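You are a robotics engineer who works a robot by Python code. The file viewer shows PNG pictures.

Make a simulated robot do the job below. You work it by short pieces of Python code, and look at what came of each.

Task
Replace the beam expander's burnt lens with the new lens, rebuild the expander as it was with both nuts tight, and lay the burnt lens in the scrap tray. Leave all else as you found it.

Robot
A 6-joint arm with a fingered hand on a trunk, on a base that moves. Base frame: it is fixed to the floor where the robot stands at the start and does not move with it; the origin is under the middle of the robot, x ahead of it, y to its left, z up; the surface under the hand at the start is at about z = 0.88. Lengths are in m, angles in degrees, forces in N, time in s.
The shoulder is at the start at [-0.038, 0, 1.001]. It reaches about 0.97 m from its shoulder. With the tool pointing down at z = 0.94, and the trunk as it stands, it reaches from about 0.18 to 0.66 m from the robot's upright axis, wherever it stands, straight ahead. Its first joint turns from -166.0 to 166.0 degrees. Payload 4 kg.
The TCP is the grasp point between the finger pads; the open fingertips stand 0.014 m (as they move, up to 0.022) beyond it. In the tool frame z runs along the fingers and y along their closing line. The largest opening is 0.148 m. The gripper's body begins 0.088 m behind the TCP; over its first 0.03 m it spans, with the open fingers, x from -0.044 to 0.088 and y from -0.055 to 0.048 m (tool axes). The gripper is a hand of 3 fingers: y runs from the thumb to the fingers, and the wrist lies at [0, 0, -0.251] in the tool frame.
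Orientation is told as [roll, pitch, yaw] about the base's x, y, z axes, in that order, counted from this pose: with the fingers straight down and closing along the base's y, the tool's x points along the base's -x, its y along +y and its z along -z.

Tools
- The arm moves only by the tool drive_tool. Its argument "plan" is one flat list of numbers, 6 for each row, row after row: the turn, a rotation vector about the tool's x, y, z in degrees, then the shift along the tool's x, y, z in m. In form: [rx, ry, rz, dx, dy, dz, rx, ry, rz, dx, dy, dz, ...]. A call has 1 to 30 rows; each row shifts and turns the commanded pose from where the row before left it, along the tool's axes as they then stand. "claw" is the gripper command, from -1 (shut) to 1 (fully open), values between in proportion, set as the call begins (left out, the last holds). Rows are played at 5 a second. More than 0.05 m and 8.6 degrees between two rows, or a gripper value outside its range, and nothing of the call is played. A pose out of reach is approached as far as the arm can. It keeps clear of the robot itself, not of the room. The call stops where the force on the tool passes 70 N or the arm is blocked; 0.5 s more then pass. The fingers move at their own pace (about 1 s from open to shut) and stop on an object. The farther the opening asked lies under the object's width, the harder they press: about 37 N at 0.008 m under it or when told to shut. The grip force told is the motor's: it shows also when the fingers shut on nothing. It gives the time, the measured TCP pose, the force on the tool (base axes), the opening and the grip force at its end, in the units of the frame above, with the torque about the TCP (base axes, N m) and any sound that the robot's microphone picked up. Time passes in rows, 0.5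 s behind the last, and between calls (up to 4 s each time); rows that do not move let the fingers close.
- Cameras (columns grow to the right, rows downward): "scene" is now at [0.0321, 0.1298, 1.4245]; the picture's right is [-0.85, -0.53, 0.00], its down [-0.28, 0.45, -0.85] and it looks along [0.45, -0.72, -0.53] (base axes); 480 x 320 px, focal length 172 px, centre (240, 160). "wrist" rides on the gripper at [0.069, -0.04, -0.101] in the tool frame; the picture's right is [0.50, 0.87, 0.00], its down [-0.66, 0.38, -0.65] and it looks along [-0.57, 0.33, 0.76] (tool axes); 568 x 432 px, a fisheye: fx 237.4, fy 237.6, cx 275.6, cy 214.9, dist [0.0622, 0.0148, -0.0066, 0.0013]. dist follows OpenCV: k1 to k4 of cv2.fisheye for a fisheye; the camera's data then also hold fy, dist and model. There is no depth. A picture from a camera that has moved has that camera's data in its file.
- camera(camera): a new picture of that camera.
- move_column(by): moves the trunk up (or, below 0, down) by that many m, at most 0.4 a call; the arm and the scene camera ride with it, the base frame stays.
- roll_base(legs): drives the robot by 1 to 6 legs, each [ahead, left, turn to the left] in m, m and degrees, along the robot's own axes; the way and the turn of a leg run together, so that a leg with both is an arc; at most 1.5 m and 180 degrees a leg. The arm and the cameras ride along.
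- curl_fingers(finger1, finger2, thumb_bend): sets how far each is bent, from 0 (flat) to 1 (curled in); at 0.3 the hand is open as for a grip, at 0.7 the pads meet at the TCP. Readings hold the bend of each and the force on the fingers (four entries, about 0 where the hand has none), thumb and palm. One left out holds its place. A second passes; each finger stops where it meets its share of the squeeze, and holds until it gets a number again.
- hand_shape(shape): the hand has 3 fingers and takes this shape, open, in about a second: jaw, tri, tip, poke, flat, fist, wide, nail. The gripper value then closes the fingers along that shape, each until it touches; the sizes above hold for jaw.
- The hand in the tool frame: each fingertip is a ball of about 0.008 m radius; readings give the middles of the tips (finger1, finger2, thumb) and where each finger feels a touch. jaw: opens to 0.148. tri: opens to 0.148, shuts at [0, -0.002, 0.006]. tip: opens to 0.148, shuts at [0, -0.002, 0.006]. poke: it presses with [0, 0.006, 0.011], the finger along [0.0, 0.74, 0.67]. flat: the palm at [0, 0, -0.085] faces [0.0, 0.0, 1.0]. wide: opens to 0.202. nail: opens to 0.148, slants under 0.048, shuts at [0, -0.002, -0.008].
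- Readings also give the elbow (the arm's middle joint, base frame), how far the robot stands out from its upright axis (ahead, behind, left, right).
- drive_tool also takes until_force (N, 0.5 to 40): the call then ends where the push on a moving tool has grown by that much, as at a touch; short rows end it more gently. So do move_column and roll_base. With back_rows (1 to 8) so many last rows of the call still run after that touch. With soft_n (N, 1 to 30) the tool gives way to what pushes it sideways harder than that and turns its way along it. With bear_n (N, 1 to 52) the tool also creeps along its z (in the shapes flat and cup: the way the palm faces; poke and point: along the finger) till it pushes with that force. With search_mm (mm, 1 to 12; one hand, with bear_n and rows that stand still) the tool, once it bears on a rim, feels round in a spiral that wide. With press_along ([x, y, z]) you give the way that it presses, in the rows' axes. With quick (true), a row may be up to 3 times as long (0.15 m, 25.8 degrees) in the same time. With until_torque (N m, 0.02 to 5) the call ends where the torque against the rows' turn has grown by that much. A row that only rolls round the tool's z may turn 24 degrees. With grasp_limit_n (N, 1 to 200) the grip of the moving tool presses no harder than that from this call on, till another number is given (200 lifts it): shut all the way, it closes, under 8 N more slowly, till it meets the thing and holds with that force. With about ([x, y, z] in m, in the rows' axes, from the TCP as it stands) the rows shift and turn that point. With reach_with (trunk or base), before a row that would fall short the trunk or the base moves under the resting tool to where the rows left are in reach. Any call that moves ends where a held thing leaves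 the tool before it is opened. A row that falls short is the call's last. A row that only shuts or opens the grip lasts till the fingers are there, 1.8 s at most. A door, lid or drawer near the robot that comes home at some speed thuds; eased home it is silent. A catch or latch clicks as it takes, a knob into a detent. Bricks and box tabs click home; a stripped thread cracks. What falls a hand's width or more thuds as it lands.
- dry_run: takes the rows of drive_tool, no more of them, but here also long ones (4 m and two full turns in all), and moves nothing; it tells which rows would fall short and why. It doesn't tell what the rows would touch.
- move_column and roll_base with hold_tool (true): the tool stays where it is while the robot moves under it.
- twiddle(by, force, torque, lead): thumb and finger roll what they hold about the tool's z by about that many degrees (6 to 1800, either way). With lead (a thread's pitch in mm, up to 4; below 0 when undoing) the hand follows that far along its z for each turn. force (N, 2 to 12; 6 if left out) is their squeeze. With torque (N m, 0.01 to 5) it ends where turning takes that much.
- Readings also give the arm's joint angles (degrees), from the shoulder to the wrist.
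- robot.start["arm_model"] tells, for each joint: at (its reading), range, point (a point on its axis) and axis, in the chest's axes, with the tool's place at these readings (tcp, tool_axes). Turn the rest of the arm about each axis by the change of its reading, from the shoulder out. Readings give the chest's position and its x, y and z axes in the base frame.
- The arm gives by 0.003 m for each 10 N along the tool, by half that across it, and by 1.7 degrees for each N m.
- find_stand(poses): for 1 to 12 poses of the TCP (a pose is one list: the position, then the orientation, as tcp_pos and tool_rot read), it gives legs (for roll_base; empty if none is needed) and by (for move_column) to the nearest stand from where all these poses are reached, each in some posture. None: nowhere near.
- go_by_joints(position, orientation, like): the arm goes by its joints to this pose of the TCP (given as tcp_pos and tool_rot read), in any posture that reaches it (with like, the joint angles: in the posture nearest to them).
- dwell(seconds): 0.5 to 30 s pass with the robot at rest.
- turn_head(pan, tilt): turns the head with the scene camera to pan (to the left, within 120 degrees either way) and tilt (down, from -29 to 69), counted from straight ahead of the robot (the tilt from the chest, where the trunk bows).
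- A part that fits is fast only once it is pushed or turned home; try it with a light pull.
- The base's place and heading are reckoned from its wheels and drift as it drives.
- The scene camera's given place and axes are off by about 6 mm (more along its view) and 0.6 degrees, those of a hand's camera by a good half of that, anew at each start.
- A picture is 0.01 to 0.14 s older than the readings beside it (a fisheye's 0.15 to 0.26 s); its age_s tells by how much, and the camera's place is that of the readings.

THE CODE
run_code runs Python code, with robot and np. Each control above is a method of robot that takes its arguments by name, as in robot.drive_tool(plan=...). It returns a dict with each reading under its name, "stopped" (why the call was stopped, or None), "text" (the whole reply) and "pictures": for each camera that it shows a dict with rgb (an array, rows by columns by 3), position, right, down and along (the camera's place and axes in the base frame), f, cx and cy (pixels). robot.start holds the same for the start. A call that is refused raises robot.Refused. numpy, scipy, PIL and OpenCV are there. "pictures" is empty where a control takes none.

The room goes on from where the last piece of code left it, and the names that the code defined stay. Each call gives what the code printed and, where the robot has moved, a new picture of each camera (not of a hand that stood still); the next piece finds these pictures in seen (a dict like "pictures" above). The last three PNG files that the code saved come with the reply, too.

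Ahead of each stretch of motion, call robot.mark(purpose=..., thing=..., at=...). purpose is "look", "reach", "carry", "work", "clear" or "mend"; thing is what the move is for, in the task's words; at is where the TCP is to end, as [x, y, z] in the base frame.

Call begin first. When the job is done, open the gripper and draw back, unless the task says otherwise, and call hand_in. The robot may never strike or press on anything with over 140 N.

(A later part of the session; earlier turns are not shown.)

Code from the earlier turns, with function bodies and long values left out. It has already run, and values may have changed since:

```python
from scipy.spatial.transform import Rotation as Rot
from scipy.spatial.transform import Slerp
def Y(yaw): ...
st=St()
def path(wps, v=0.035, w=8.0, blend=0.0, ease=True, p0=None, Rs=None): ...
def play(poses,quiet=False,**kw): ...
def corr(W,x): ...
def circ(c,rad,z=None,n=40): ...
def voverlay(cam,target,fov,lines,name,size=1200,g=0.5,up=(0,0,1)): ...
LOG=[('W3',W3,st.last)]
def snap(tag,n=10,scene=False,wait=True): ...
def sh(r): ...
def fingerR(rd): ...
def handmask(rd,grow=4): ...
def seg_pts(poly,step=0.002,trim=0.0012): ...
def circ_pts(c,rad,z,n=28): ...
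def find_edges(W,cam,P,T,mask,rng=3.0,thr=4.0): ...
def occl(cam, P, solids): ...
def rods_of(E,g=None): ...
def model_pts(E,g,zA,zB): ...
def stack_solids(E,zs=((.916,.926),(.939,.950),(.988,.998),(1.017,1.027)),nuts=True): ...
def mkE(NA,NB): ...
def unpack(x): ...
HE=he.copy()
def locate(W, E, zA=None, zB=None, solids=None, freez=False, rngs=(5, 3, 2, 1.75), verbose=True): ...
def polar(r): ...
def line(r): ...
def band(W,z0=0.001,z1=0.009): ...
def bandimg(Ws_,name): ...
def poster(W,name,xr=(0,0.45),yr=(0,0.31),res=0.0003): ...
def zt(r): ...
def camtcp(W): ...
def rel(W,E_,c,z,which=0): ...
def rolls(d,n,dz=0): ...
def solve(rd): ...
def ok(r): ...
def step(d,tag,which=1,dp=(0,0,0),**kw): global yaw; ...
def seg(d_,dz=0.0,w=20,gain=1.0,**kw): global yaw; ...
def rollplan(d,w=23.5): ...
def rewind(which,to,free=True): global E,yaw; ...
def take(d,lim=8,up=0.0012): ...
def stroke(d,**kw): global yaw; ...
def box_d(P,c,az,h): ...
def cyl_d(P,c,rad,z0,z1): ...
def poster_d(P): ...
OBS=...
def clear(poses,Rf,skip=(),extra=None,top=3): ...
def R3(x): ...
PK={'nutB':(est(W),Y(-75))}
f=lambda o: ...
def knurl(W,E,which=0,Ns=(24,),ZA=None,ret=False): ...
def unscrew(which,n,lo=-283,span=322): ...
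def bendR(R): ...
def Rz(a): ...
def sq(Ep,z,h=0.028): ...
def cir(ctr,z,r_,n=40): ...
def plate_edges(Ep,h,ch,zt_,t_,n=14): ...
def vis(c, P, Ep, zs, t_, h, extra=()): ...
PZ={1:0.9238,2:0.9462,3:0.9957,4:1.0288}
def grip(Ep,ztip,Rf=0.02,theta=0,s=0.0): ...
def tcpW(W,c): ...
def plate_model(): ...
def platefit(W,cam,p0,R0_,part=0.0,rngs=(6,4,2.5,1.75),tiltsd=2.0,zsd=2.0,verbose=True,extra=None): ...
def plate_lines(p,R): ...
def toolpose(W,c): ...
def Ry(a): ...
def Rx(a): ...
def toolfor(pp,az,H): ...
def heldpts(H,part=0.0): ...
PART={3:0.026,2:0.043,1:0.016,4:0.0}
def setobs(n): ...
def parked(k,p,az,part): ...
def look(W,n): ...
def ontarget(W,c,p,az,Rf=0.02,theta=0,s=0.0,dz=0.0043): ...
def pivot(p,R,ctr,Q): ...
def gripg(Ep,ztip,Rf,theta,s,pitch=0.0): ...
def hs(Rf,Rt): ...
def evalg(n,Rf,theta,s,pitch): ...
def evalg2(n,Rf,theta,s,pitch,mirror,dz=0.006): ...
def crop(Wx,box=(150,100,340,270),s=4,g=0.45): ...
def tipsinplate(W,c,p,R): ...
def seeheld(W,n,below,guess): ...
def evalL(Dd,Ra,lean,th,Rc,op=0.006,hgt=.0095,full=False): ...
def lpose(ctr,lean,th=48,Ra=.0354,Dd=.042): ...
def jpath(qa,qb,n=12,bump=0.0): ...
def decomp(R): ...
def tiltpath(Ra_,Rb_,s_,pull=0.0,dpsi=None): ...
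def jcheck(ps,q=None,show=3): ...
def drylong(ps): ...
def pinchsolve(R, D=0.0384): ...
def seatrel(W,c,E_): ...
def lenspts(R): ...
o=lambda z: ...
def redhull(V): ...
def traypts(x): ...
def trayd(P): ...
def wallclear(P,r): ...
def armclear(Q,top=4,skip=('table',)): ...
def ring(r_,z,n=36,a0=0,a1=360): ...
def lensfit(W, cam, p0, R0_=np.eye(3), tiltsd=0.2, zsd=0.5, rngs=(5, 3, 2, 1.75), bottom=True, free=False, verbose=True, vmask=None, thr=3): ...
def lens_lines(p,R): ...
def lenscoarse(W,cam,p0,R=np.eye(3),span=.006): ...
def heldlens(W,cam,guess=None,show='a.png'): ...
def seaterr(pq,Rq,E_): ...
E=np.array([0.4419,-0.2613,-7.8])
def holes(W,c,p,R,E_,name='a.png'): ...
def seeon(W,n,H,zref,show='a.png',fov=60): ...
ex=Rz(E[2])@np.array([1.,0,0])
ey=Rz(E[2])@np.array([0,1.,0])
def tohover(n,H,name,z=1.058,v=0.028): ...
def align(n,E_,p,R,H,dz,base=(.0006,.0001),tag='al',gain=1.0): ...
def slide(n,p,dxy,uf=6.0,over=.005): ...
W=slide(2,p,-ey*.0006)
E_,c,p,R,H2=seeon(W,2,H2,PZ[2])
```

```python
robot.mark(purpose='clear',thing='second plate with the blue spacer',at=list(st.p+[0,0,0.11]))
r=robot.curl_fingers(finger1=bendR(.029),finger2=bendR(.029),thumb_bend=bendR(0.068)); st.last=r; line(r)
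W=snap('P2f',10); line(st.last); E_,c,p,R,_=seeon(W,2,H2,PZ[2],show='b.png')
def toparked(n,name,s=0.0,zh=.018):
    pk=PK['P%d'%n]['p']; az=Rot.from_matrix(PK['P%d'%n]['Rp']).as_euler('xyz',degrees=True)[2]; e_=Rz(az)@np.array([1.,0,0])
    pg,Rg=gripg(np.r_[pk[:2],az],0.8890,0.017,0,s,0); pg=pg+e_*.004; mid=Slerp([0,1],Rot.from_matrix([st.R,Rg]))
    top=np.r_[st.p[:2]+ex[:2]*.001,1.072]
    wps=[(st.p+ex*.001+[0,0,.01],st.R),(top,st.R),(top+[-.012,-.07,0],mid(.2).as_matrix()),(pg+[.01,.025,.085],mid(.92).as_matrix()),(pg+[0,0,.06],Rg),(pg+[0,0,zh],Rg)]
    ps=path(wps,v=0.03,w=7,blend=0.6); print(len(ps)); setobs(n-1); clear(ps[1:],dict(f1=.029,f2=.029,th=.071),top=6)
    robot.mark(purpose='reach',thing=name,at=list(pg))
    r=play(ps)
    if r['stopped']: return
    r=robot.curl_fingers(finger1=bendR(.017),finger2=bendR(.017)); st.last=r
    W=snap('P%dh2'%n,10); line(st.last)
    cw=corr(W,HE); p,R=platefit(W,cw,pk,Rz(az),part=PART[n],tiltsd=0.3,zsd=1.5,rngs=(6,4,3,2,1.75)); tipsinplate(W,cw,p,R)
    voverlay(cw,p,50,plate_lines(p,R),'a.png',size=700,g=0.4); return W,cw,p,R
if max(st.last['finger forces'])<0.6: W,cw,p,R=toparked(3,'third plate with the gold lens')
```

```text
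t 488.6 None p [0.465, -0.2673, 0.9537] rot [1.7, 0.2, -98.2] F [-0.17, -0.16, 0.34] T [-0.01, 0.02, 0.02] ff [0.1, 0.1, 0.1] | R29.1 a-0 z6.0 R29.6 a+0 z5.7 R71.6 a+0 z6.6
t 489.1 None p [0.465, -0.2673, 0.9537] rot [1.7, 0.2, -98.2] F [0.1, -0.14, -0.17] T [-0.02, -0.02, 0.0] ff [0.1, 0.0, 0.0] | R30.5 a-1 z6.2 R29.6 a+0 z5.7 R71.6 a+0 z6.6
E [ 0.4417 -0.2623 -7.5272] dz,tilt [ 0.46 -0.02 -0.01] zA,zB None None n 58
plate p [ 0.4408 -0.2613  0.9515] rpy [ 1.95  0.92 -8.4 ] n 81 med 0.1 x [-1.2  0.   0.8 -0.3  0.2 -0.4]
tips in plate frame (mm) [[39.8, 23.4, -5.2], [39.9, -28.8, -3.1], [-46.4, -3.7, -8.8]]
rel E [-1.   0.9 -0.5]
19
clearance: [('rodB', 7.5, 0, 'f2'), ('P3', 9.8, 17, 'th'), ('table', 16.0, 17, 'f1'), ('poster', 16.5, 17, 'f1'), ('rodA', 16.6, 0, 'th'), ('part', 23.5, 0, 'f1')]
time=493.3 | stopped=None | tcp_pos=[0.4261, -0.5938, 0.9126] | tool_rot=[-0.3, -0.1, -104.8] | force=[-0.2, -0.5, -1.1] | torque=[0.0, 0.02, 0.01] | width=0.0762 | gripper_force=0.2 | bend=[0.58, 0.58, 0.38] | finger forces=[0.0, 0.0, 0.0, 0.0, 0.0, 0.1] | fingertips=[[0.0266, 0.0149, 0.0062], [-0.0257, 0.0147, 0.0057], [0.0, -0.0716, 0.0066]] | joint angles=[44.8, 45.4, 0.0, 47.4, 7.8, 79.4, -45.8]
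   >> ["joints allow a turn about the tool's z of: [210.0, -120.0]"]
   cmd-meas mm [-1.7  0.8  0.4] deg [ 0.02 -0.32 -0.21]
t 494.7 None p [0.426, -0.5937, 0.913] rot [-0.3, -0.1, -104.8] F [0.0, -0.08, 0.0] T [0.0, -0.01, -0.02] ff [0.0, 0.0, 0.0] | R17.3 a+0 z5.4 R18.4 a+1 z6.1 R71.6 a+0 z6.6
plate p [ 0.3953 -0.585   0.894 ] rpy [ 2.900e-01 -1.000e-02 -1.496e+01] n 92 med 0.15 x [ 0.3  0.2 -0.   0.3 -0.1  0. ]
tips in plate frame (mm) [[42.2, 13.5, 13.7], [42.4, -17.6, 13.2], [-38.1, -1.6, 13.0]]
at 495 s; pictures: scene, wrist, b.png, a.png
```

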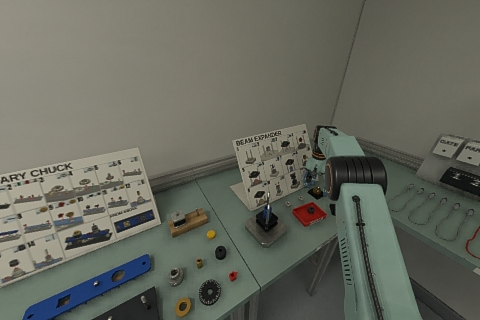

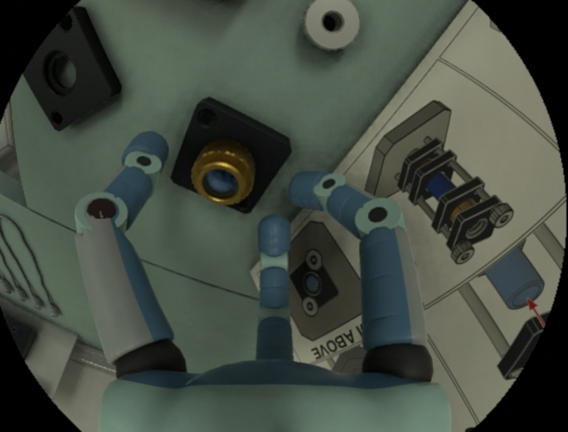

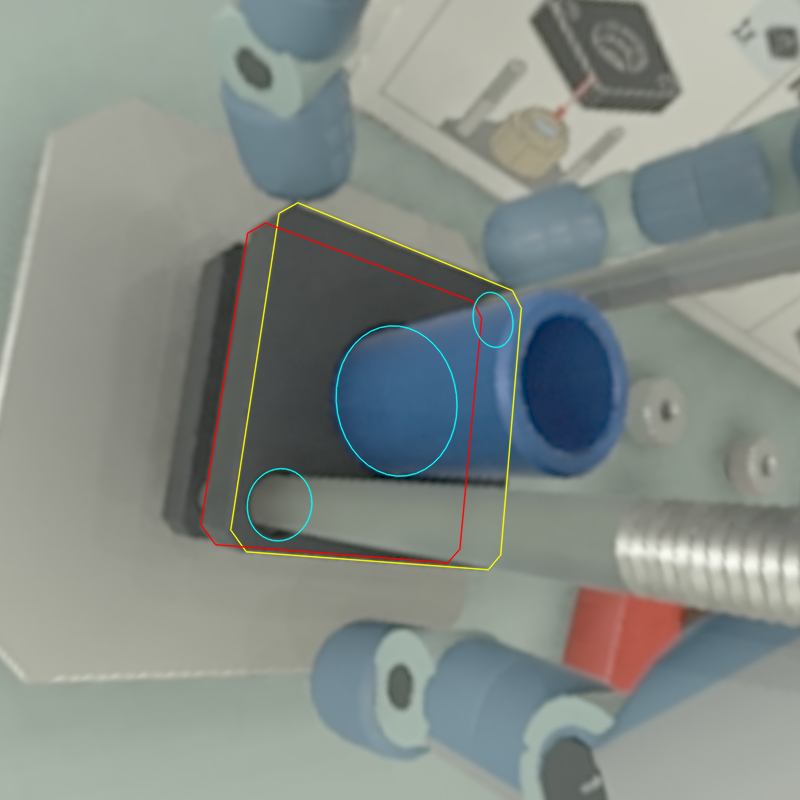

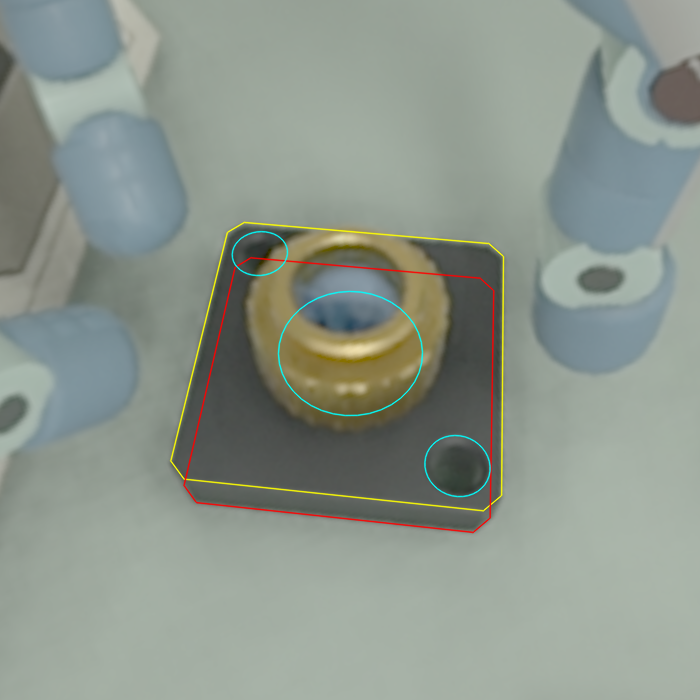

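```python
def takeplate(n,W,cw,p,R,s=0.0):
    az=Rot.from_matrix(R).as_euler('xyz',degrees=True)[2]; a_,b_=toolpose(W,cw); t=(np.array(W['rd']['fingertips'])@b_.T+a_-p)@Rz(az)
    d=Rz(az)@np.array([.0393-t[:2,0].mean(),s-t[:,1].mean(),0])*.85; Z=t[:,2].mean()+.0045
    r=play([(st.p+d*a+[0,0,-z],st.R) for a,z in((.8,.003),(1,.008),(1,Z-.004),(1,Z-.0015),(1,Z+.0005),(1,Z+.002))],quiet=True,until_force=2.0); line(r)
    W=snap('P%dg2'%n,10); line(st.last); cw=corr(W,HE)
    p,R=platefit(W,cw,p,Rz(az),part=PART[n],tiltsd=0.3,zsd=1.5,rngs=(4,3,2,1.75)); tipsinplate(W,cw,p,R)
    a_,b_=toolpose(W,cw); t=(np.array(W['rd']['fingertips'])@b_.T+a_-p)@Rz(az)
    if t[:,2].mean()>-.003 or abs(t[:,1].mean()-s)>.003: print('not closing'); return
    r=robot.curl_fingers(thumb_bend=bendR(0.056)); st.last=r; line(r)
    W=snap('P%dc2'%n,10); line(st.last); print(st.last['touch']); cw=corr(W,HE)
    p,R=platefit(W,cw,p+Rz(az)@[t[:2,0].mean()-.032,0,0],Rz(az),part=PART[n],tiltsd=1,zsd=1.5,rngs=(5,3,2,1.75)); tipsinplate(W,cw,p,R); a_,b_=toolpose(W,cw); H=(b_.T@(p-a_),b_.T@R)
    print(np.round(H[0],4),np.round(Rot.from_matrix(Y(-90)@H[1]).as_euler('xyz',degrees=True),1))
    voverlay(cw,p,50,plate_lines(p,R),'a.png',size=700,g=0.4); return H
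H3=takeplate(3,W,cw,p,R)
```

```text
t 496.5 stopped in row 6: the force on the tool changed by as much as was asked; the commanded pose now lies on the row's line, as far along as the tool got p [0.4244, -0.5913, 0.8956] rot [-0.3, -0.1, -104.8] F [0.2, 0.0, 0.3] T [-0.03, 0.0, -0.03] ff [0.1, 0.4, 0.1] | R16.8 a-2 z5.9 R17.3 a-0 z6.2 R71.6 a+0 z6.6
t 497.0 None p [0.4244, -0.5913, 0.8956] rot [-0.3, -0.1, -104.8] F [-0.23, -0.04, 0.23] T [-0.03, 0.02, 0.02] ff [0.0, 0.2, 0.0] | R16.8 a-2 z5.9 R17.3 a-0 z6.2 R71.6 a+0 z6.6
plate p [ 0.3942 -0.5832  0.8939] rpy [  0.18  -0.07 -15.12] n 78 med 0.15 x [-1.2  1.7 -0.1  0.2 -0.1 -0.2]
tips in plate frame (mm) [[38.0, 16.5, -4.5], [39.0, -13.4, -4.6], [-41.3, 1.3, -4.6]]
t 498.1 None p [0.4238, -0.592, 0.8969] rot [-0.2, -0.2, -104.8] F [-0.37, 0.02, 0.83] T [-0.02, -0.04, -0.02] ff [6.9, 7.0, 12.4] | R18.7 a+10 z6.0 R18.6 a-8 z6.8 R57.1 a+0 z5.5
t 498.6 None p [0.4241, -0.5918, 0.897] rot [-0.2, -0.1, -104.8] F [1.17, -0.08, 1.94] T [0.01, -0.06, 0.02] ff [8.5, 6.8, 12.8] | R19.3 a+7 z6.6 R18.4 a-7 z7.1 R57.1 a+0 z5.5
[[0.0152, 0.0058, 0.0092], [-0.0153, 0.0062, 0.0061], [-0.0003, -0.0515, 0.0055]]
plate p [ 0.4012 -0.5856  0.8935] rpy [  1.18   0.74 -14.76] n 58 med 0.14 x [ 0.7 -0.7 -0.4  1.3  0.4  0.2]
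tips in plate frame (mm) [[35.1, 16.7, -4.8], [34.4, -13.5, -4.6], [-33.6, 1.8, -4.1]]
[-0.0015 -0.0234  0.0018] [1.3 0.6 0.2]
at 499 s; pictures: scene, wrist, a.png
```

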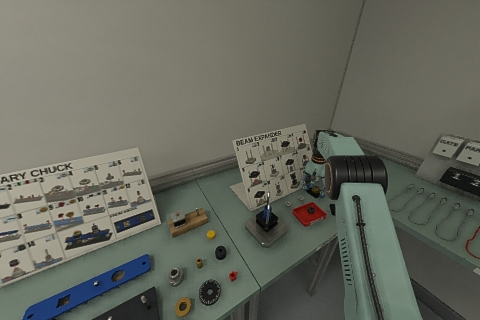

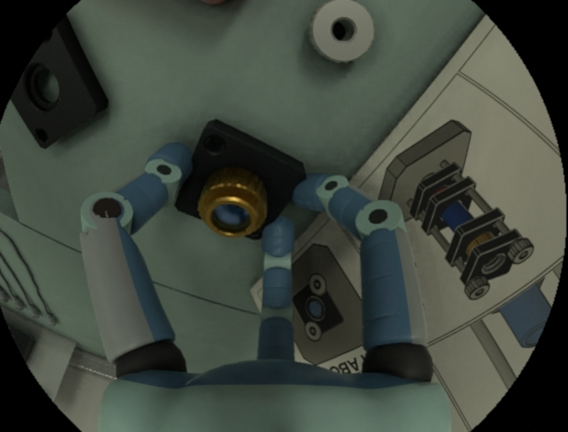

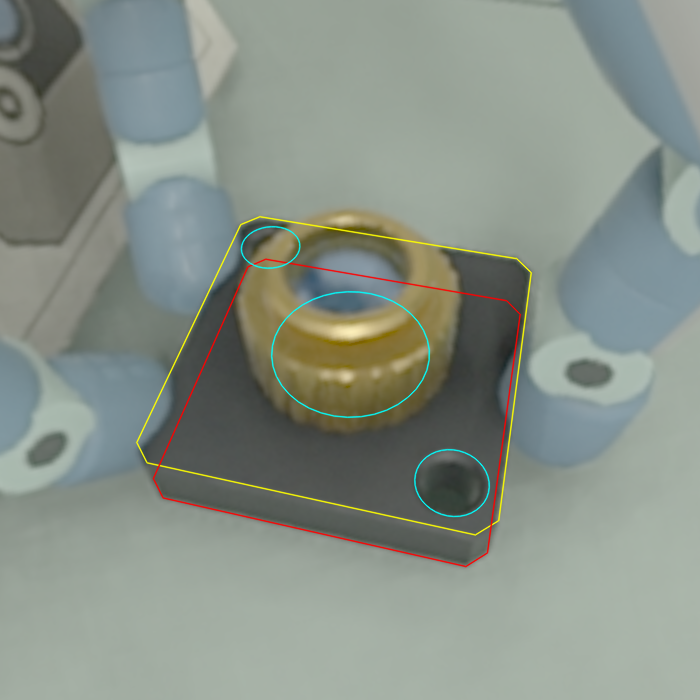

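```python
H3=(H3[0],Y(-90).T@Rz(0.0)@Ry(2.0))
def tohover(n,H,name,z=1.054,v=0.028,off=(-.001,.0017)):
    pt,Rt=toolfor(np.r_[E[:2]+off,z],E[2]+.1,H); mid=Slerp([0,1],Rot.from_matrix([st.R,Rt]))
    wps=[(st.p+[0,0,0.035],mid(0.03).as_matrix()),(st.p+[0.005,0.035,0.11],mid(0.15).as_matrix()),(pt+[-0.015,-0.075,0.016],mid(0.92).as_matrix()),(pt+[0,0,0.011],Rt),(pt,Rt)]
    ps=path(wps,v=v,w=7,blend=0.9); print(len(ps)); setobs(n-1); OBS.pop('P%d'%n,None); clear(ps[1:],dict(f1=.02,f2=.02,th=.057),extra=heldpts(H,PART[n]),top=6)
    robot.mark(purpose='carry',thing=name,at=list(pt+[0,0,PZ[n]-z]))
    r=play(ps)
    if r['stopped']: return
    W=snap('P%do2'%n,10); line(st.last); print(st.last['touch'])
    E_,c,p,R,Hh=seeheld(W,n,n-1,H); A_,B_=rods_of(E_)
    L=[(circ(A_,.004,z_),(0,255,0)) for z_ in(1.0,1.02,1.035)]
    voverlay(c,p-[0,0,.02],50,plate_lines(p,R)+L+[(circ(B_,.003,1.037),(0,255,0))],'a.png',size=900,g=0.45)
    return W,E_,c,p,R,Hh
W,E_,c,p,R,H3=tohover(3,H3,'third plate with the gold lens')
```

```text
17
clearance: [('rodB', 4.0, 15, 'held'), ('rodA', 4.0, 15, 'held'), ('poster', 33.5, 0, 'f2'), ('table', 36.8, 0, 'held'), ('part', 48.0, 15, 'held'), ('tray', 54.5, 0, 'held')]
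time=502.5 | stopped=None | tcp_pos=[0.465, -0.2593, 1.0583] | tool_rot=[2.4, -0.2, -97.6] | force=[0.2, -0.3, -0.8] | torque=[0.0, -0.01, -0.03] | width=0.0558 | gripper_force=10.3 | bend=[0.64, 0.64, 0.44] | finger forces=[4.4, 6.3, 0.1, 0.1, 10.5, 0.0] | fingertips=[[0.0154, 0.0116, 0.0066], [-0.0148, 0.011, 0.0071], [0.0003, -0.0571, 0.0055]] | joint angles=[18.0, 0.0, 0.0, 94.3, 4.5, 72.7, -26.1]
   >> ['touch: [[0.0143, 0.0066, 0.0079], [-0.0143, 0.0061, 0.0071], [0.0003, -0.0517, 0.0066]]', "joints allow a turn about the tool's z of: [190.0, -140.0]"]
   cmd-meas mm [-0.8 -1.9 -1.7] deg [ 0.25  0.37 -0.1 ]
t 503.0 None p [0.4649, -0.2598, 1.0579] rot [2.5, -0.2, -97.6] F [0.37, -0.2, -1.26] T [-0.01, 0.0, 0.01] ff [4.2, 6.3, 10.4] | R19.3 a+7 z6.6 R18.4 a-7 z7.1 R57.1 a+0 z5.5
[[0.0156, 0.0059, 0.0075], [-0.0154, 0.0062, 0.0071], [0.0003, -0.0524, 0.0059]]
E [ 0.4423 -0.2627 -7.505 ] dz,tilt [ 0.26 -0.   -0.01] zA,zB None None n 77
plate p [ 0.4421 -0.2603  1.0526] rpy [ 1.43 -0.76 -7.56] n 57 med 0.07 x [ 0.2  0.2 -0.5  1.5 -0.5  0. ]
in tool [-0.0013 -0.0233  0.0023] [1.6 1.7 0. ] rel E [-0.5  2.3  0. ]
at 503 s; pictures: scene, wrist, a.png
```

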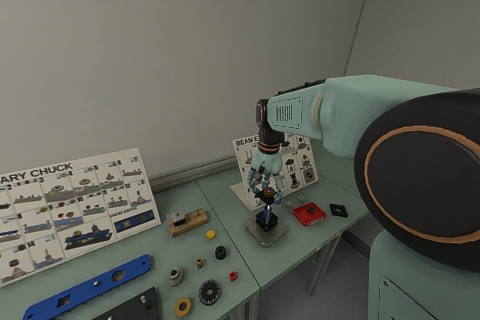

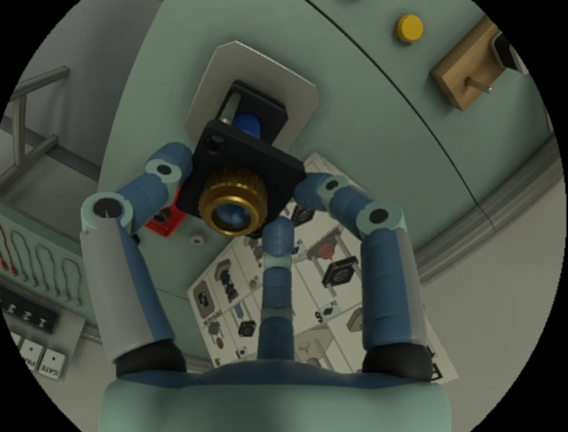

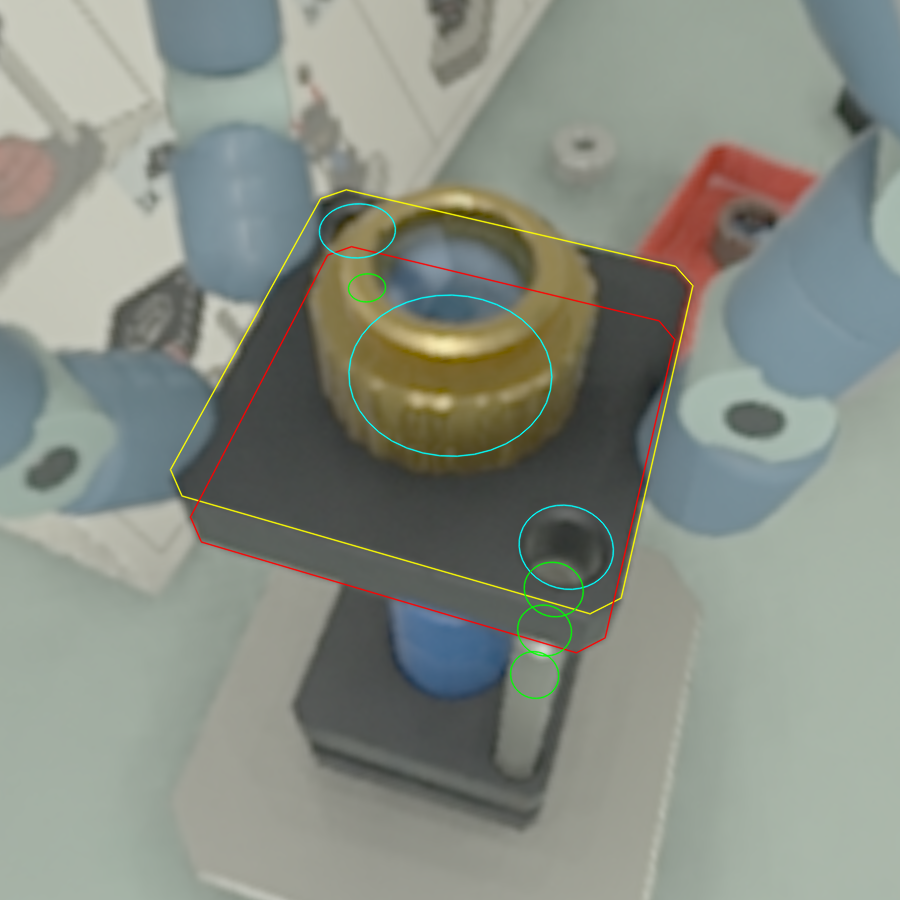

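```python
st.p,st.R=pivot(st.p,st.R,st.p+st.R@H3[0],np.eye(3))
W,E_,c,p,R,H3=align(3,E_,p,R,H3,0.001,gain=0.9)
```

```text
t 503.6 None p [0.4646, -0.263, 1.057] rot [2.4, -0.2, -98.1] F [-0.4, -0.7, -1.5] T [0.0, -0.03, -0.01] ff [4.3, 6.2, 10.6] | R19.3 a+7 z6.6 R18.4 a-7 z7.1 R57.1 a+0 z5.5
E [ 0.4416 -0.2612 -7.5681] dz,tilt [-0.04  0.01 -0.01] zA,zB None None n 78
plate p [ 0.4415 -0.2616  1.0523] rpy [ 1.62 -0.66 -8.17] n 57 med 0.09 x [ 0.   0.1  0.   0.2  0.2 -0.1]
in tool [-0.0013 -0.0233  0.0022] [ 1.7  1.8 -0. ] rel E [-0.  -0.4  0. ]
at 504 s; pictures: scene, wrist
```

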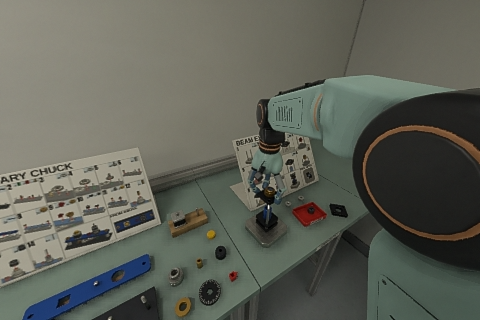

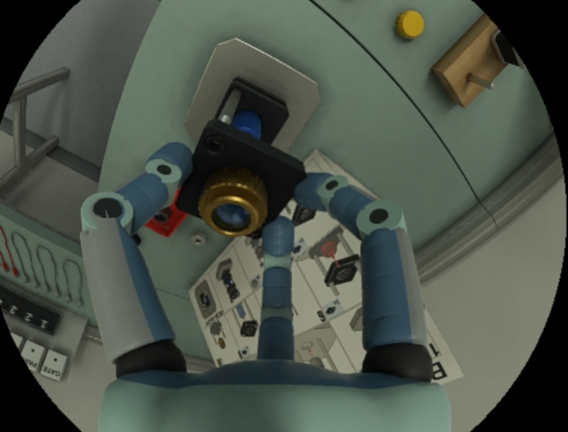

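```python
W=slide(3,p,ex*.0003+ey*.0004)
E_,c,p,R,H3=seeon(W,3,H3,PZ[3])
```

```text
t 506.5 stopped in row 8: the force on the tool changed by as much as was asked; the commanded pose now lies on the row's line, as far along as the tool got p [0.4652, -0.2629, 1.0323] rot [2.2, 0.0, -97.9] F [3.6, -1.1, -2.3] T [-0.03, -0.07, 0.1] ff [2.8, 7.8, 6.8] | R19.1 a+9 z6.0 R19.2 a-3 z6.3 R57.6 a+1 z5.3
t 507.0 None p [0.4649, -0.2627, 1.0326] rot [2.3, 0.0, -97.9] F [4.74, -1.43, -1.98] T [-0.02, -0.04, 0.13] ff [3.1, 8.5, 6.4] | R19.1 a+9 z6.0 R19.2 a-3 z6.3 R57.6 a+1 z5.3
[[0.0147, 0.0065, 0.0059], [-0.0163, 0.0064, 0.0061], [0.0005, -0.0531, 0.0062]] [3.1, 8.5, 0.1, 0.1, 6.4, 0.1]
E [ 0.442  -0.2603 -7.4936] dz,tilt [ 0.06  0.   -0.01] zA,zB None None n 69
plate p [ 0.4413 -0.2603  1.0296] rpy [ 2.09 -0.86 -8.04] n 58 med 0.08 x [-0.3 -0.4  0.4  0.2 -0.5 -0.2]
tips in plate frame (mm) [[35.6, 16.5, -3.9], [34.2, -14.4, -3.1], [-34.0, 2.2, -4.4]]
rel E [-0.8 -0.1 30.6]
at 507 s; pictures: scene, wrist, a.png
```

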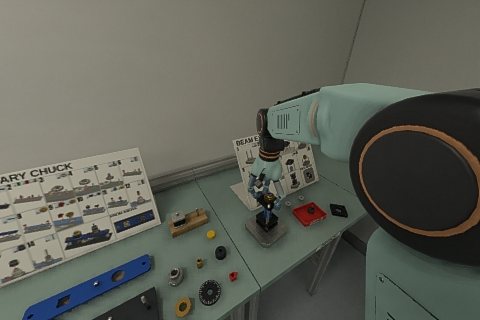

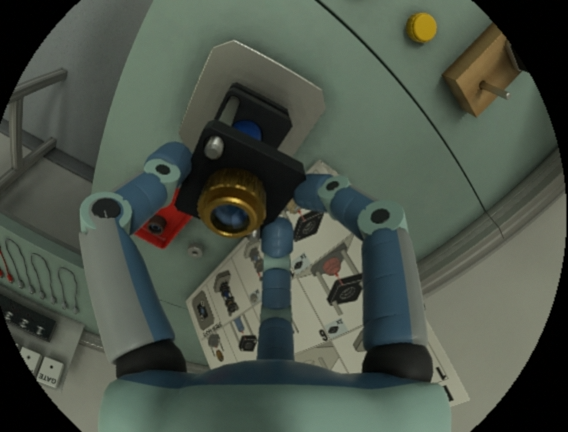

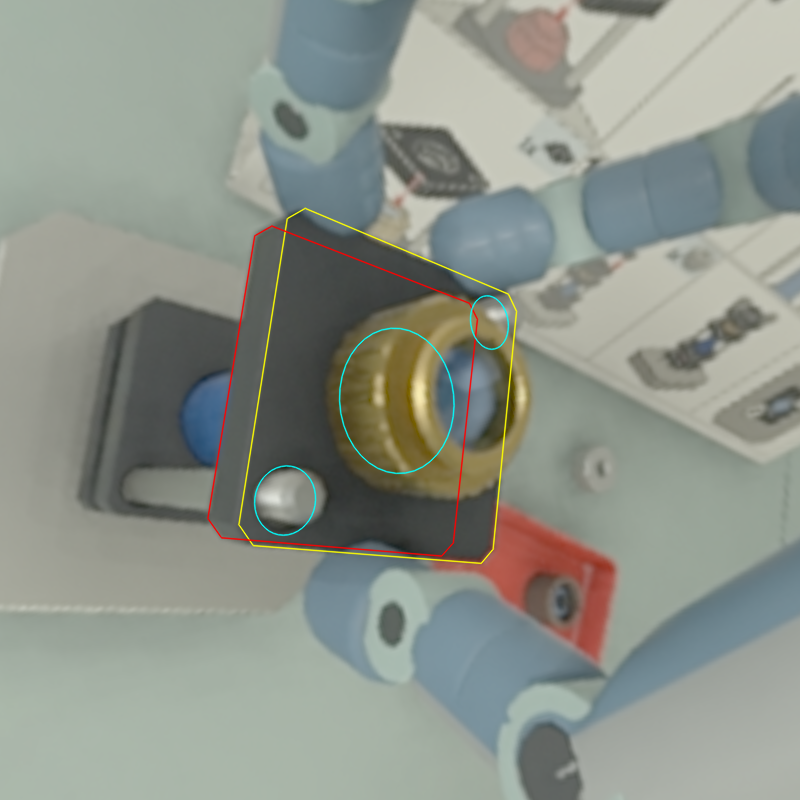

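```python
print('cmd-meas',np.round((st.p-np.array(st.last['tcp_pos']))*1e3,1))
p_,R_=pivot(st.p,st.R,st.p+st.R@H3[0],Rz(0.3)); r=play([(p_+ex*.0018+[0,-.0002,-.002],R_)],quiet=True); line(r)
p=p-[0,0,.002]
W=slide(3,p,np.zeros(2))
E_,c,p,R,H3=seeon(W,3,H3,PZ[3])
```

```text
cmd-meas [ 0.3 -0.2 -0.3]
t 507.7 None p [0.4662, -0.263, 1.0308] rot [2.3, -0.1, -97.8] F [3.7, -1.2, -1.3] T [-0.03, -0.06, 0.07] ff [1.7, 6.3, 4.2] | R18.6 a+5 z5.4 R18.5 a-4 z7.1 R58.4 a+0 z5.3
t 510.9 stopped in row 12: the force on the tool changed by as much as was asked; the commanded pose now lies on the row's line, as far along as the tool got p [0.4647, -0.2622, 1.0006] rot [2.1, 0.1, -97.7] F [-0.8, -0.6, 2.0] T [0.0, 0.09, 0.04] ff [2.6, 7.6, 10.4] | R19.7 a+8 z5.5 R18.5 a-4 z7.1 R58.4 a-0 z4.9
t 511.4 None p [0.4646, -0.2622, 1.0006] rot [2.1, 0.1, -97.7] F [-0.23, -0.71, 1.69] T [-0.02, 0.09, 0.01] ff [2.7, 7.5, 10.3] | R19.7 a+8 z5.5 R18.5 a-4 z7.1 R58.4 a-0 z4.9
[[0.0151, 0.0063, 0.0058], [-0.0156, 0.0044, 0.0058], [0.0001, -0.0526, 0.0054]] [2.7, 7.5, 0.0, 0.1, 10.3, 0.0]
E [ 0.4429 -0.2614 -7.5368] dz,tilt [ 0.25 -0.01 -0.01] zA,zB None None n 68
plate p [ 0.4424 -0.2608  0.9993] rpy [ 1.71 -0.12 -8.94] n 58 med 0.12 x [-0.5  0.   0.8 -0.3  0.7 -1. ]
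tips in plate frame (mm) [[35.8, 18.0, -3.7], [34.8, -12.9, -4.5], [-34.3, 0.6, -5.1]]
rel E [-0.6  0.5  0.3]
at 511 s; pictures: scene, wrist, a.png
```

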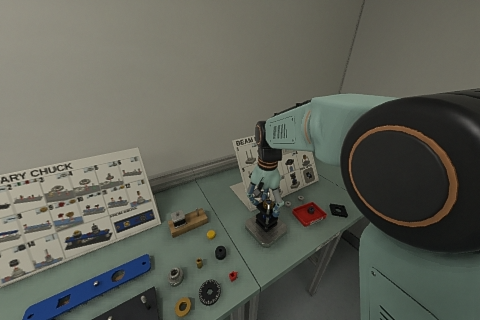

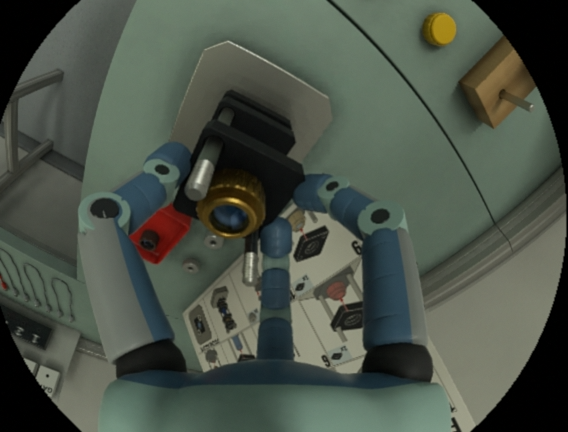

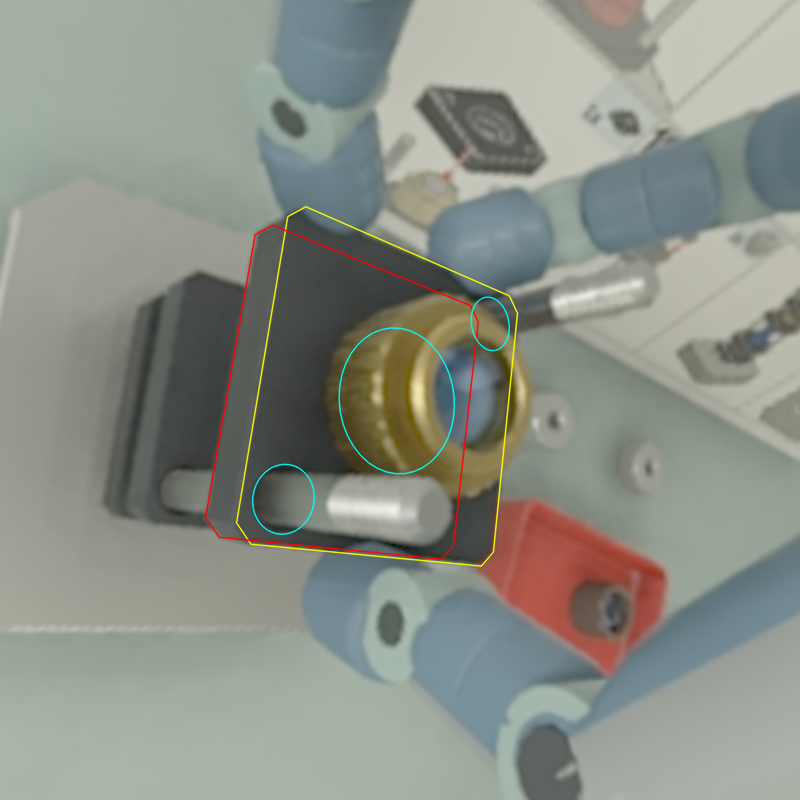

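```python
robot.mark(purpose='clear',thing='third plate with the gold lens',at=list(st.p+[0,0,0.07]))
r=robot.curl_fingers(finger1=bendR(.029),finger2=bendR(.029),thumb_bend=bendR(0.069)); st.last=r; line(r)
W=snap('P3f',10); line(st.last); E_,c,p,R,_=seeon(W,3,H3,PZ[3],show='b.png')
Wq=[l for l in LOG if l[0]=='P3g'][-1][1]; Eq,_,_,cq=look(Wq,3); print('before taking apart:'); _=platefit(Wq,cq,np.r_[Eq[:2],PZ[3]],Rz(Eq[2]),part=PART[3],tiltsd=2,rngs=(4,3,2,1.75))
if max(st.last['finger forces'])<0.6: W,cw,p,R=toparked(4,'top plate of the beam expander')
```

```text
t 512.5 None p [0.4651, -0.262, 1.0001] rot [2.3, 0.0, -97.8] F [0.16, 0.29, -0.03] T [0.02, -0.01, -0.02] ff [0.0, 0.0, 0.0] | R30.6 a+2 z5.6 R28.8 a-0 z6.5 R73.6 a-0 z4.8
t 513.0 None p [0.4651, -0.262, 1.0001] rot [2.3, 0.0, -97.8] F [0.46, -0.11, 0.06] T [0.01, 0.03, -0.01] ff [0.0, 0.0, 0.0] | R30.7 a-1 z5.3 R29.4 a+2 z6.2 R73.2 a-0 z6.2
E [ 0.443  -0.2615 -7.5277] dz,tilt [ 0.25 -0.   -0.01] zA,zB None None n 66
plate p [ 0.4426 -0.2612  0.9991] rpy [ 1.61  0.55 -8.93] n 81 med 0.13 x [-0.3 -0.6  0.2  0.   0.8  0.1]
tips in plate frame (mm) [[38.5, 30.0, -3.4], [38.6, -22.9, -2.9], [-48.7, 1.2, -7.9]]
rel E [-0.4  0.2  0.1]
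E [ 0.4423 -0.2623 -7.5497] dz,tilt [ 0.3  -0.01 -0.01] zA,zB None None n 64
before taking apart:
plate p [ 0.4425 -0.2626  0.9988] rpy [ 1.65  0.65 -8.2 ] n 84 med 0.13 x [ 0.2 -0.3 -0.2  1.7  0.4 -0.7]
18
clearance: [('rodB', 5.8, 0, 'f2'), ('P4', 10.5, 16, 'th'), ('table', 16.0, 16, 'f1'), ('rodA', 19.9, 0, 'th'), ('part', 26.1, 0, 'f2'), ('stack', 32.9, 0, 'f2')]
time=517.1 | stopped=None | tcp_pos=[0.3013, -0.5692, 0.9141] | tool_rot=[0.1, 0.0, -148.7] | force=[-0.1, -0.1, -0.3] | torque=[0.0, 0.02, 0.0] | width=0.0756 | gripper_force=0.0 | bend=[0.58, 0.58, 0.42] | finger forces=[0.1, 0.0, 0.0, 0.0, 0.0, 0.0] | fingertips=[[0.0269, 0.0147, 0.0053], [-0.026, 0.0138, 0.0062], [0.0003, -0.0719, 0.0058]] | joint angles=[54.5, 30.7, 0.0, 77.2, 10.3, 65.8, -14.4]
   >> ["joints allow a turn about the tool's z of: [180.0, -150.0]"]
   cmd-meas mm [-2.5 -0.8 -1.1] deg [ 0.09  0.05 -0.05]
t 518.5 None p [0.3013, -0.5692, 0.9139] rot [0.2, 0.0, -148.7] F [0.04, -0.18, 0.33] T [-0.02, 0.02, 0.0] ff [0.1, 0.0, 0.0] | R17.5 a+1 z5.8 R17.8 a+1 z6.3 R71.9 a+0 z5.8
plate p [ 0.2839 -0.5436  0.8936] rpy [ 2.900e-01 -4.000e-02 -5.876e+01] n 95 med 0.21 x [ 0.9  0.4  0.5  0.1 -0.3 -0. ]
tips in plate frame (mm) [[39.7, 16.5, 14.7], [39.3, -14.2, 14.3], [-41.1, 1.7, 14.5]]
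at 519 s; pictures: scene, wrist, b.png, a.png
```

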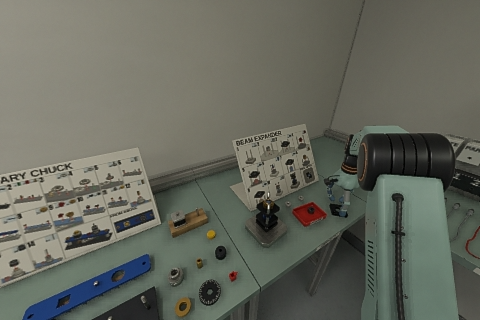

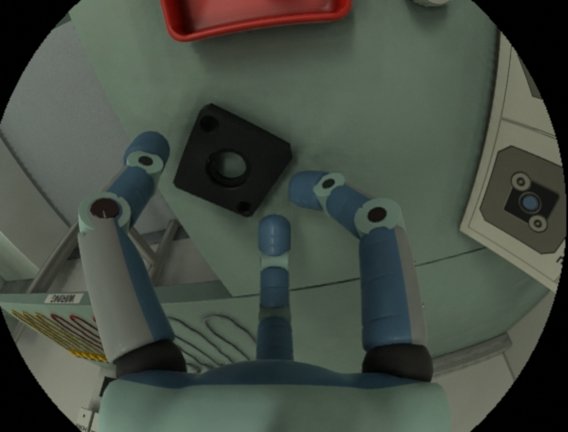

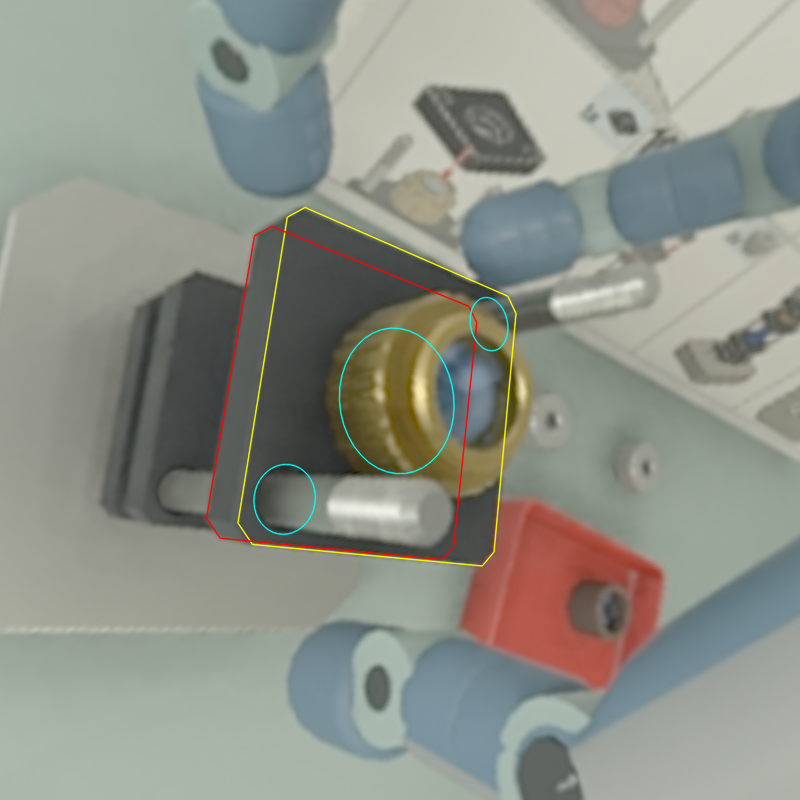

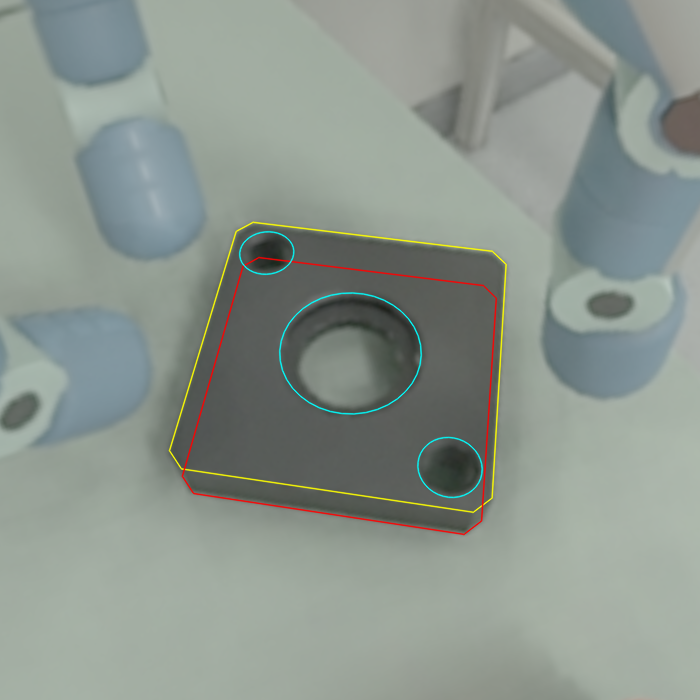

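```python
H4=takeplate(4,W,cw,p,R)
if H4 is not None and st.last['finger forces'][4]>6:
    H4=(H4[0],Y(-90).T@Rz(0.0)@Ry(1.5))
    W,E_,c,p,R,H4=tohover(4,H4,'top plate of the beam expander',z=1.056,off=(.0002,.0003))
```

```text
t 520.5 stopped in row 6: the force on the tool changed by as much as was asked; the commanded pose now lies on the row's line, as far along as the tool got p [0.2989, -0.5712, 0.8961] rot [0.2, 0.0, -148.7] F [0.5, 0.1, 0.5] T [0.0, 0.0, -0.01] ff [0.2, 0.1, 0.0] | R17.5 a+1 z5.8 R16.8 a-0 z5.1 R71.9 a+0 z5.8
t 521.0 None p [0.2989, -0.5713, 0.8963] rot [0.2, 0.0, -148.7] F [0.25, -0.18, 0.49] T [-0.03, -0.01, 0.02] ff [0.0, 0.5, 0.0] | R17.3 a-0 z6.1 R17.5 a-1 z5.9 R71.9 a+0 z5.8
plate p [ 0.2849 -0.5443  0.8928] rpy [ 1.200e-01 -4.000e-02 -5.869e+01] n 80 med 0.11 x [ 1.  -0.7 -0.8  0.  -0.1  0.1]
tips in plate frame (mm) [[39.7, 13.5, -3.7], [40.1, -16.5, -3.5], [-40.8, -1.2, -3.7]]
t 522.4 None p [0.2991, -0.5713, 0.896] rot [0.2, 0.0, -148.7] F [-0.35, 0.32, 0.81] T [-0.04, -0.01, -0.02] ff [6.9, 5.9, 12.2] | R18.3 a+10 z5.6 R18.7 a-5 z5.8 R56.6 a+0 z4.6
t 522.9 None p [0.2989, -0.5713, 0.8959] rot [0.2, 0.0, -148.7] F [-0.06, 0.2, 0.55] T [-0.01, -0.02, -0.02] ff [6.7, 6.1, 12.3] | R18.3 a+10 z5.6 R18.7 a-5 z5.8 R58.0 a-0 z6.1
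[[0.0142, 0.0047, 0.0048], [-0.0155, 0.0047, 0.0055], [0.0004, -0.0535, 0.006]]
plate p [ 0.2883 -0.5506  0.8932] rpy [  0.16   0.44 -58.66] n 59 med 0.09 x [-0.7  0.5  0.5  0.5  0.1  0.1]
tips in plate frame (mm) [[35.7, 13.0, -3.7], [34.7, -16.4, -3.9], [-33.9, -1.6, -5.1]]
[ 0.0011 -0.024   0.0014] [0.1 0.7 0. ]
18
clearance: [('rodB', 6.0, 16, 'held'), ('rodA', 6.0, 16, 'held'), ('part', 19.0, 16, 'held'), ('table', 38.4, 0, 'th'), ('tray', 40.2, 0, 'held'), ('stack', 43.8, 16, 'th')]
time=526.9 | stopped=None | tcp_pos=[0.4657, -0.2643, 1.0582] | tool_rot=[1.4, 0.3, -97.9] | force=[-0.7, -0.8, -1.0] | torque=[-0.02, -0.04, 0.0] | width=0.0551 | gripper_force=12.4 | bend=[0.65, 0.64, 0.45] | finger forces=[6.7, 5.8, 0.0, 0.0, 12.5, 0.1] | fingertips=[[0.0141, 0.0117, 0.0056], [-0.0153, 0.0107, 0.0058], [-0.0005, -0.058, 0.0061]] | joint angles=[18.4, 1.1, 0.0, 92.8, 4.5, 74.2, -26.2]
   >> ['touch: [[0.0139, 0.0047, 0.0043], [-0.0154, 0.005, 0.0063], [0.0, -0.0529, 0.006]]', "joints allow a turn about the tool's z of: [190.0, -140.0]"]
   cmd-meas mm [-0.  -1.  -0.1] deg [-0.31 -0.06  0.2 ]
t 527.4 None p [0.4652, -0.2637, 1.0563] rot [1.4, 0.4, -97.9] F [0.04, -0.11, -0.88] T [-0.02, -0.01, -0.01] ff [6.7, 5.8, 12.5] | R18.3 a+10 z5.6 R18.7 a-5 z5.8 R58.0 a-0 z6.1
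[[0.0137, 0.005, 0.0051], [-0.015, 0.0052, 0.0059], [0.0003, -0.0525, 0.0059]]
E [ 0.4417 -0.261  -7.7249] dz,tilt [-0.4   0.02 -0.  ] zA,zB None None n 72
plate p [ 0.442  -0.2591  1.0559] rpy [ 1.89 -0.04 -8.2 ] n 73 med 0.1 x [ 0.1  0.2  0.8  1.6 -0.3 -0.3]
in tool [ 0.0013 -0.0239  0.0007] [ 1.6  1.4 -0.3] rel E [0.  1.9 0. ]
at 527 s; pictures: scene, wrist, a.png
```

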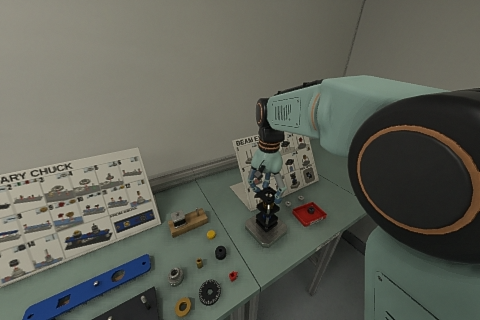

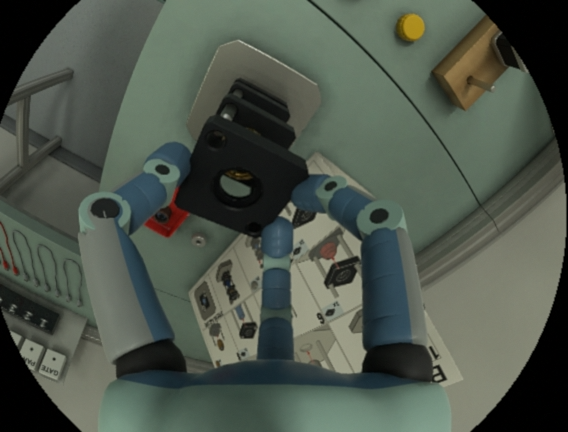

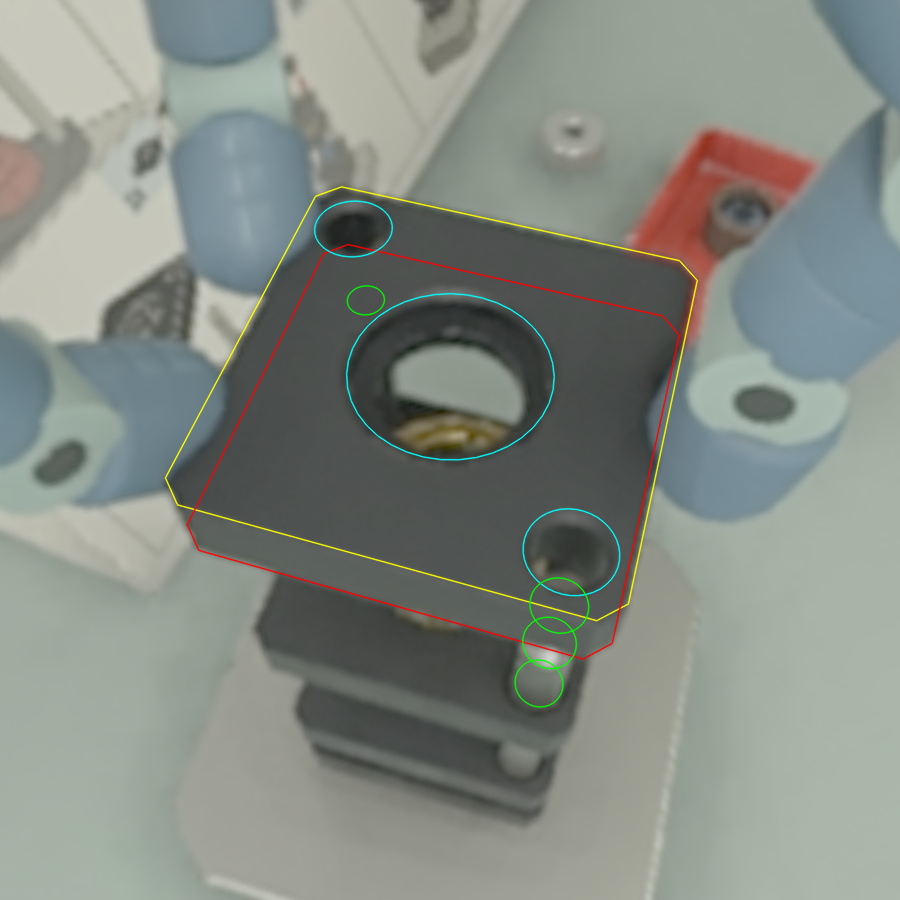

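```python
W,E_,c,p,R,H4=align(4,E_,p,R,H4,0.003,base=(.0004,.0001),gain=0.85)
err=Rz(E_[2]).T@(p-np.r_[E_[:2],p[2]])-[.0004,.0001,0]; print(err)
if np.hypot(*err[:2])<0.0013:
    PZ[4]=1.0297
    W=slide(4,p,-Rz(E_[2])@err*.7)
    E_,c,p,R,H4=seeon(W,4,H4,1.030)
```

```text
t 528.0 None p [0.4656, -0.2664, 1.055] rot [1.4, 0.4, -97.9] F [-0.3, -0.5, -0.7] T [0.02, -0.02, -0.02] ff [6.7, 5.7, 12.4] | R18.3 a+10 z5.6 R18.7 a-5 z5.8 R58.0 a-0 z6.1
E [ 0.4421 -0.26   -7.5282] dz,tilt [ 0.12  0.   -0.01] zA,zB None None n 71
plate p [ 0.4435 -0.2605  1.0531] rpy [ 1.97  0.05 -8.2 ] n 75 med 0.09 x [-0.  0.  0.  0.  0.  0.]
in tool [ 0.0014 -0.0239  0.0006] [ 1.6  1.5 -0.3] rel E [ 1.4 -0.4  0. ]
[ 0.00098789 -0.00046038  0.        ]
t 531.5 stopped in row 11: the force on the tool changed by as much as was asked; the commanded pose now lies on the row's line, as far along as the tool got p [0.4644, -0.2668, 1.0303] rot [1.3, 0.4, -97.9] F [0.1, -0.1, 0.3] T [0.03, 0.03, -0.03] ff [6.7, 5.9, 12.6] | R17.9 a+8 z5.1 R18.1 a-5 z4.8 R58.0 a-0 z6.1
t 532.0 None p [0.4644, -0.2669, 1.0303] rot [1.3, 0.4, -97.9] F [0.12, -0.32, 0.94] T [-0.02, 0.02, -0.01] ff [6.7, 6.0, 12.6] | R17.9 a+8 z5.1 R18.1 a-5 z4.8 R58.0 a-0 z6.1
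[[0.0145, 0.005, 0.0049], [-0.0152, 0.0053, 0.0048], [0.0003, -0.0529, 0.006]] [6.7, 6.0, 0.1, 0.1, 12.6, 0.0]
E [ 0.4423 -0.2621 -7.4639] dz,tilt [ 0.16  0.   -0.01] zA,zB None None n 70
plate p [ 0.4422 -0.2625  1.0297] rpy [ 2.11  0.22 -8.13] n 71 med 0.09 x [-0.2  0.4  0.9  0.2  0.1 -0. ]
tips in plate frame (mm) [[35.2, 12.5, -4.8], [34.8, -16.4, -3.6], [-33.7, -2.6, -7.2]]
rel E [-0.1 -0.4 -0.3]
at 532 s; pictures: scene, wrist, a.png
```

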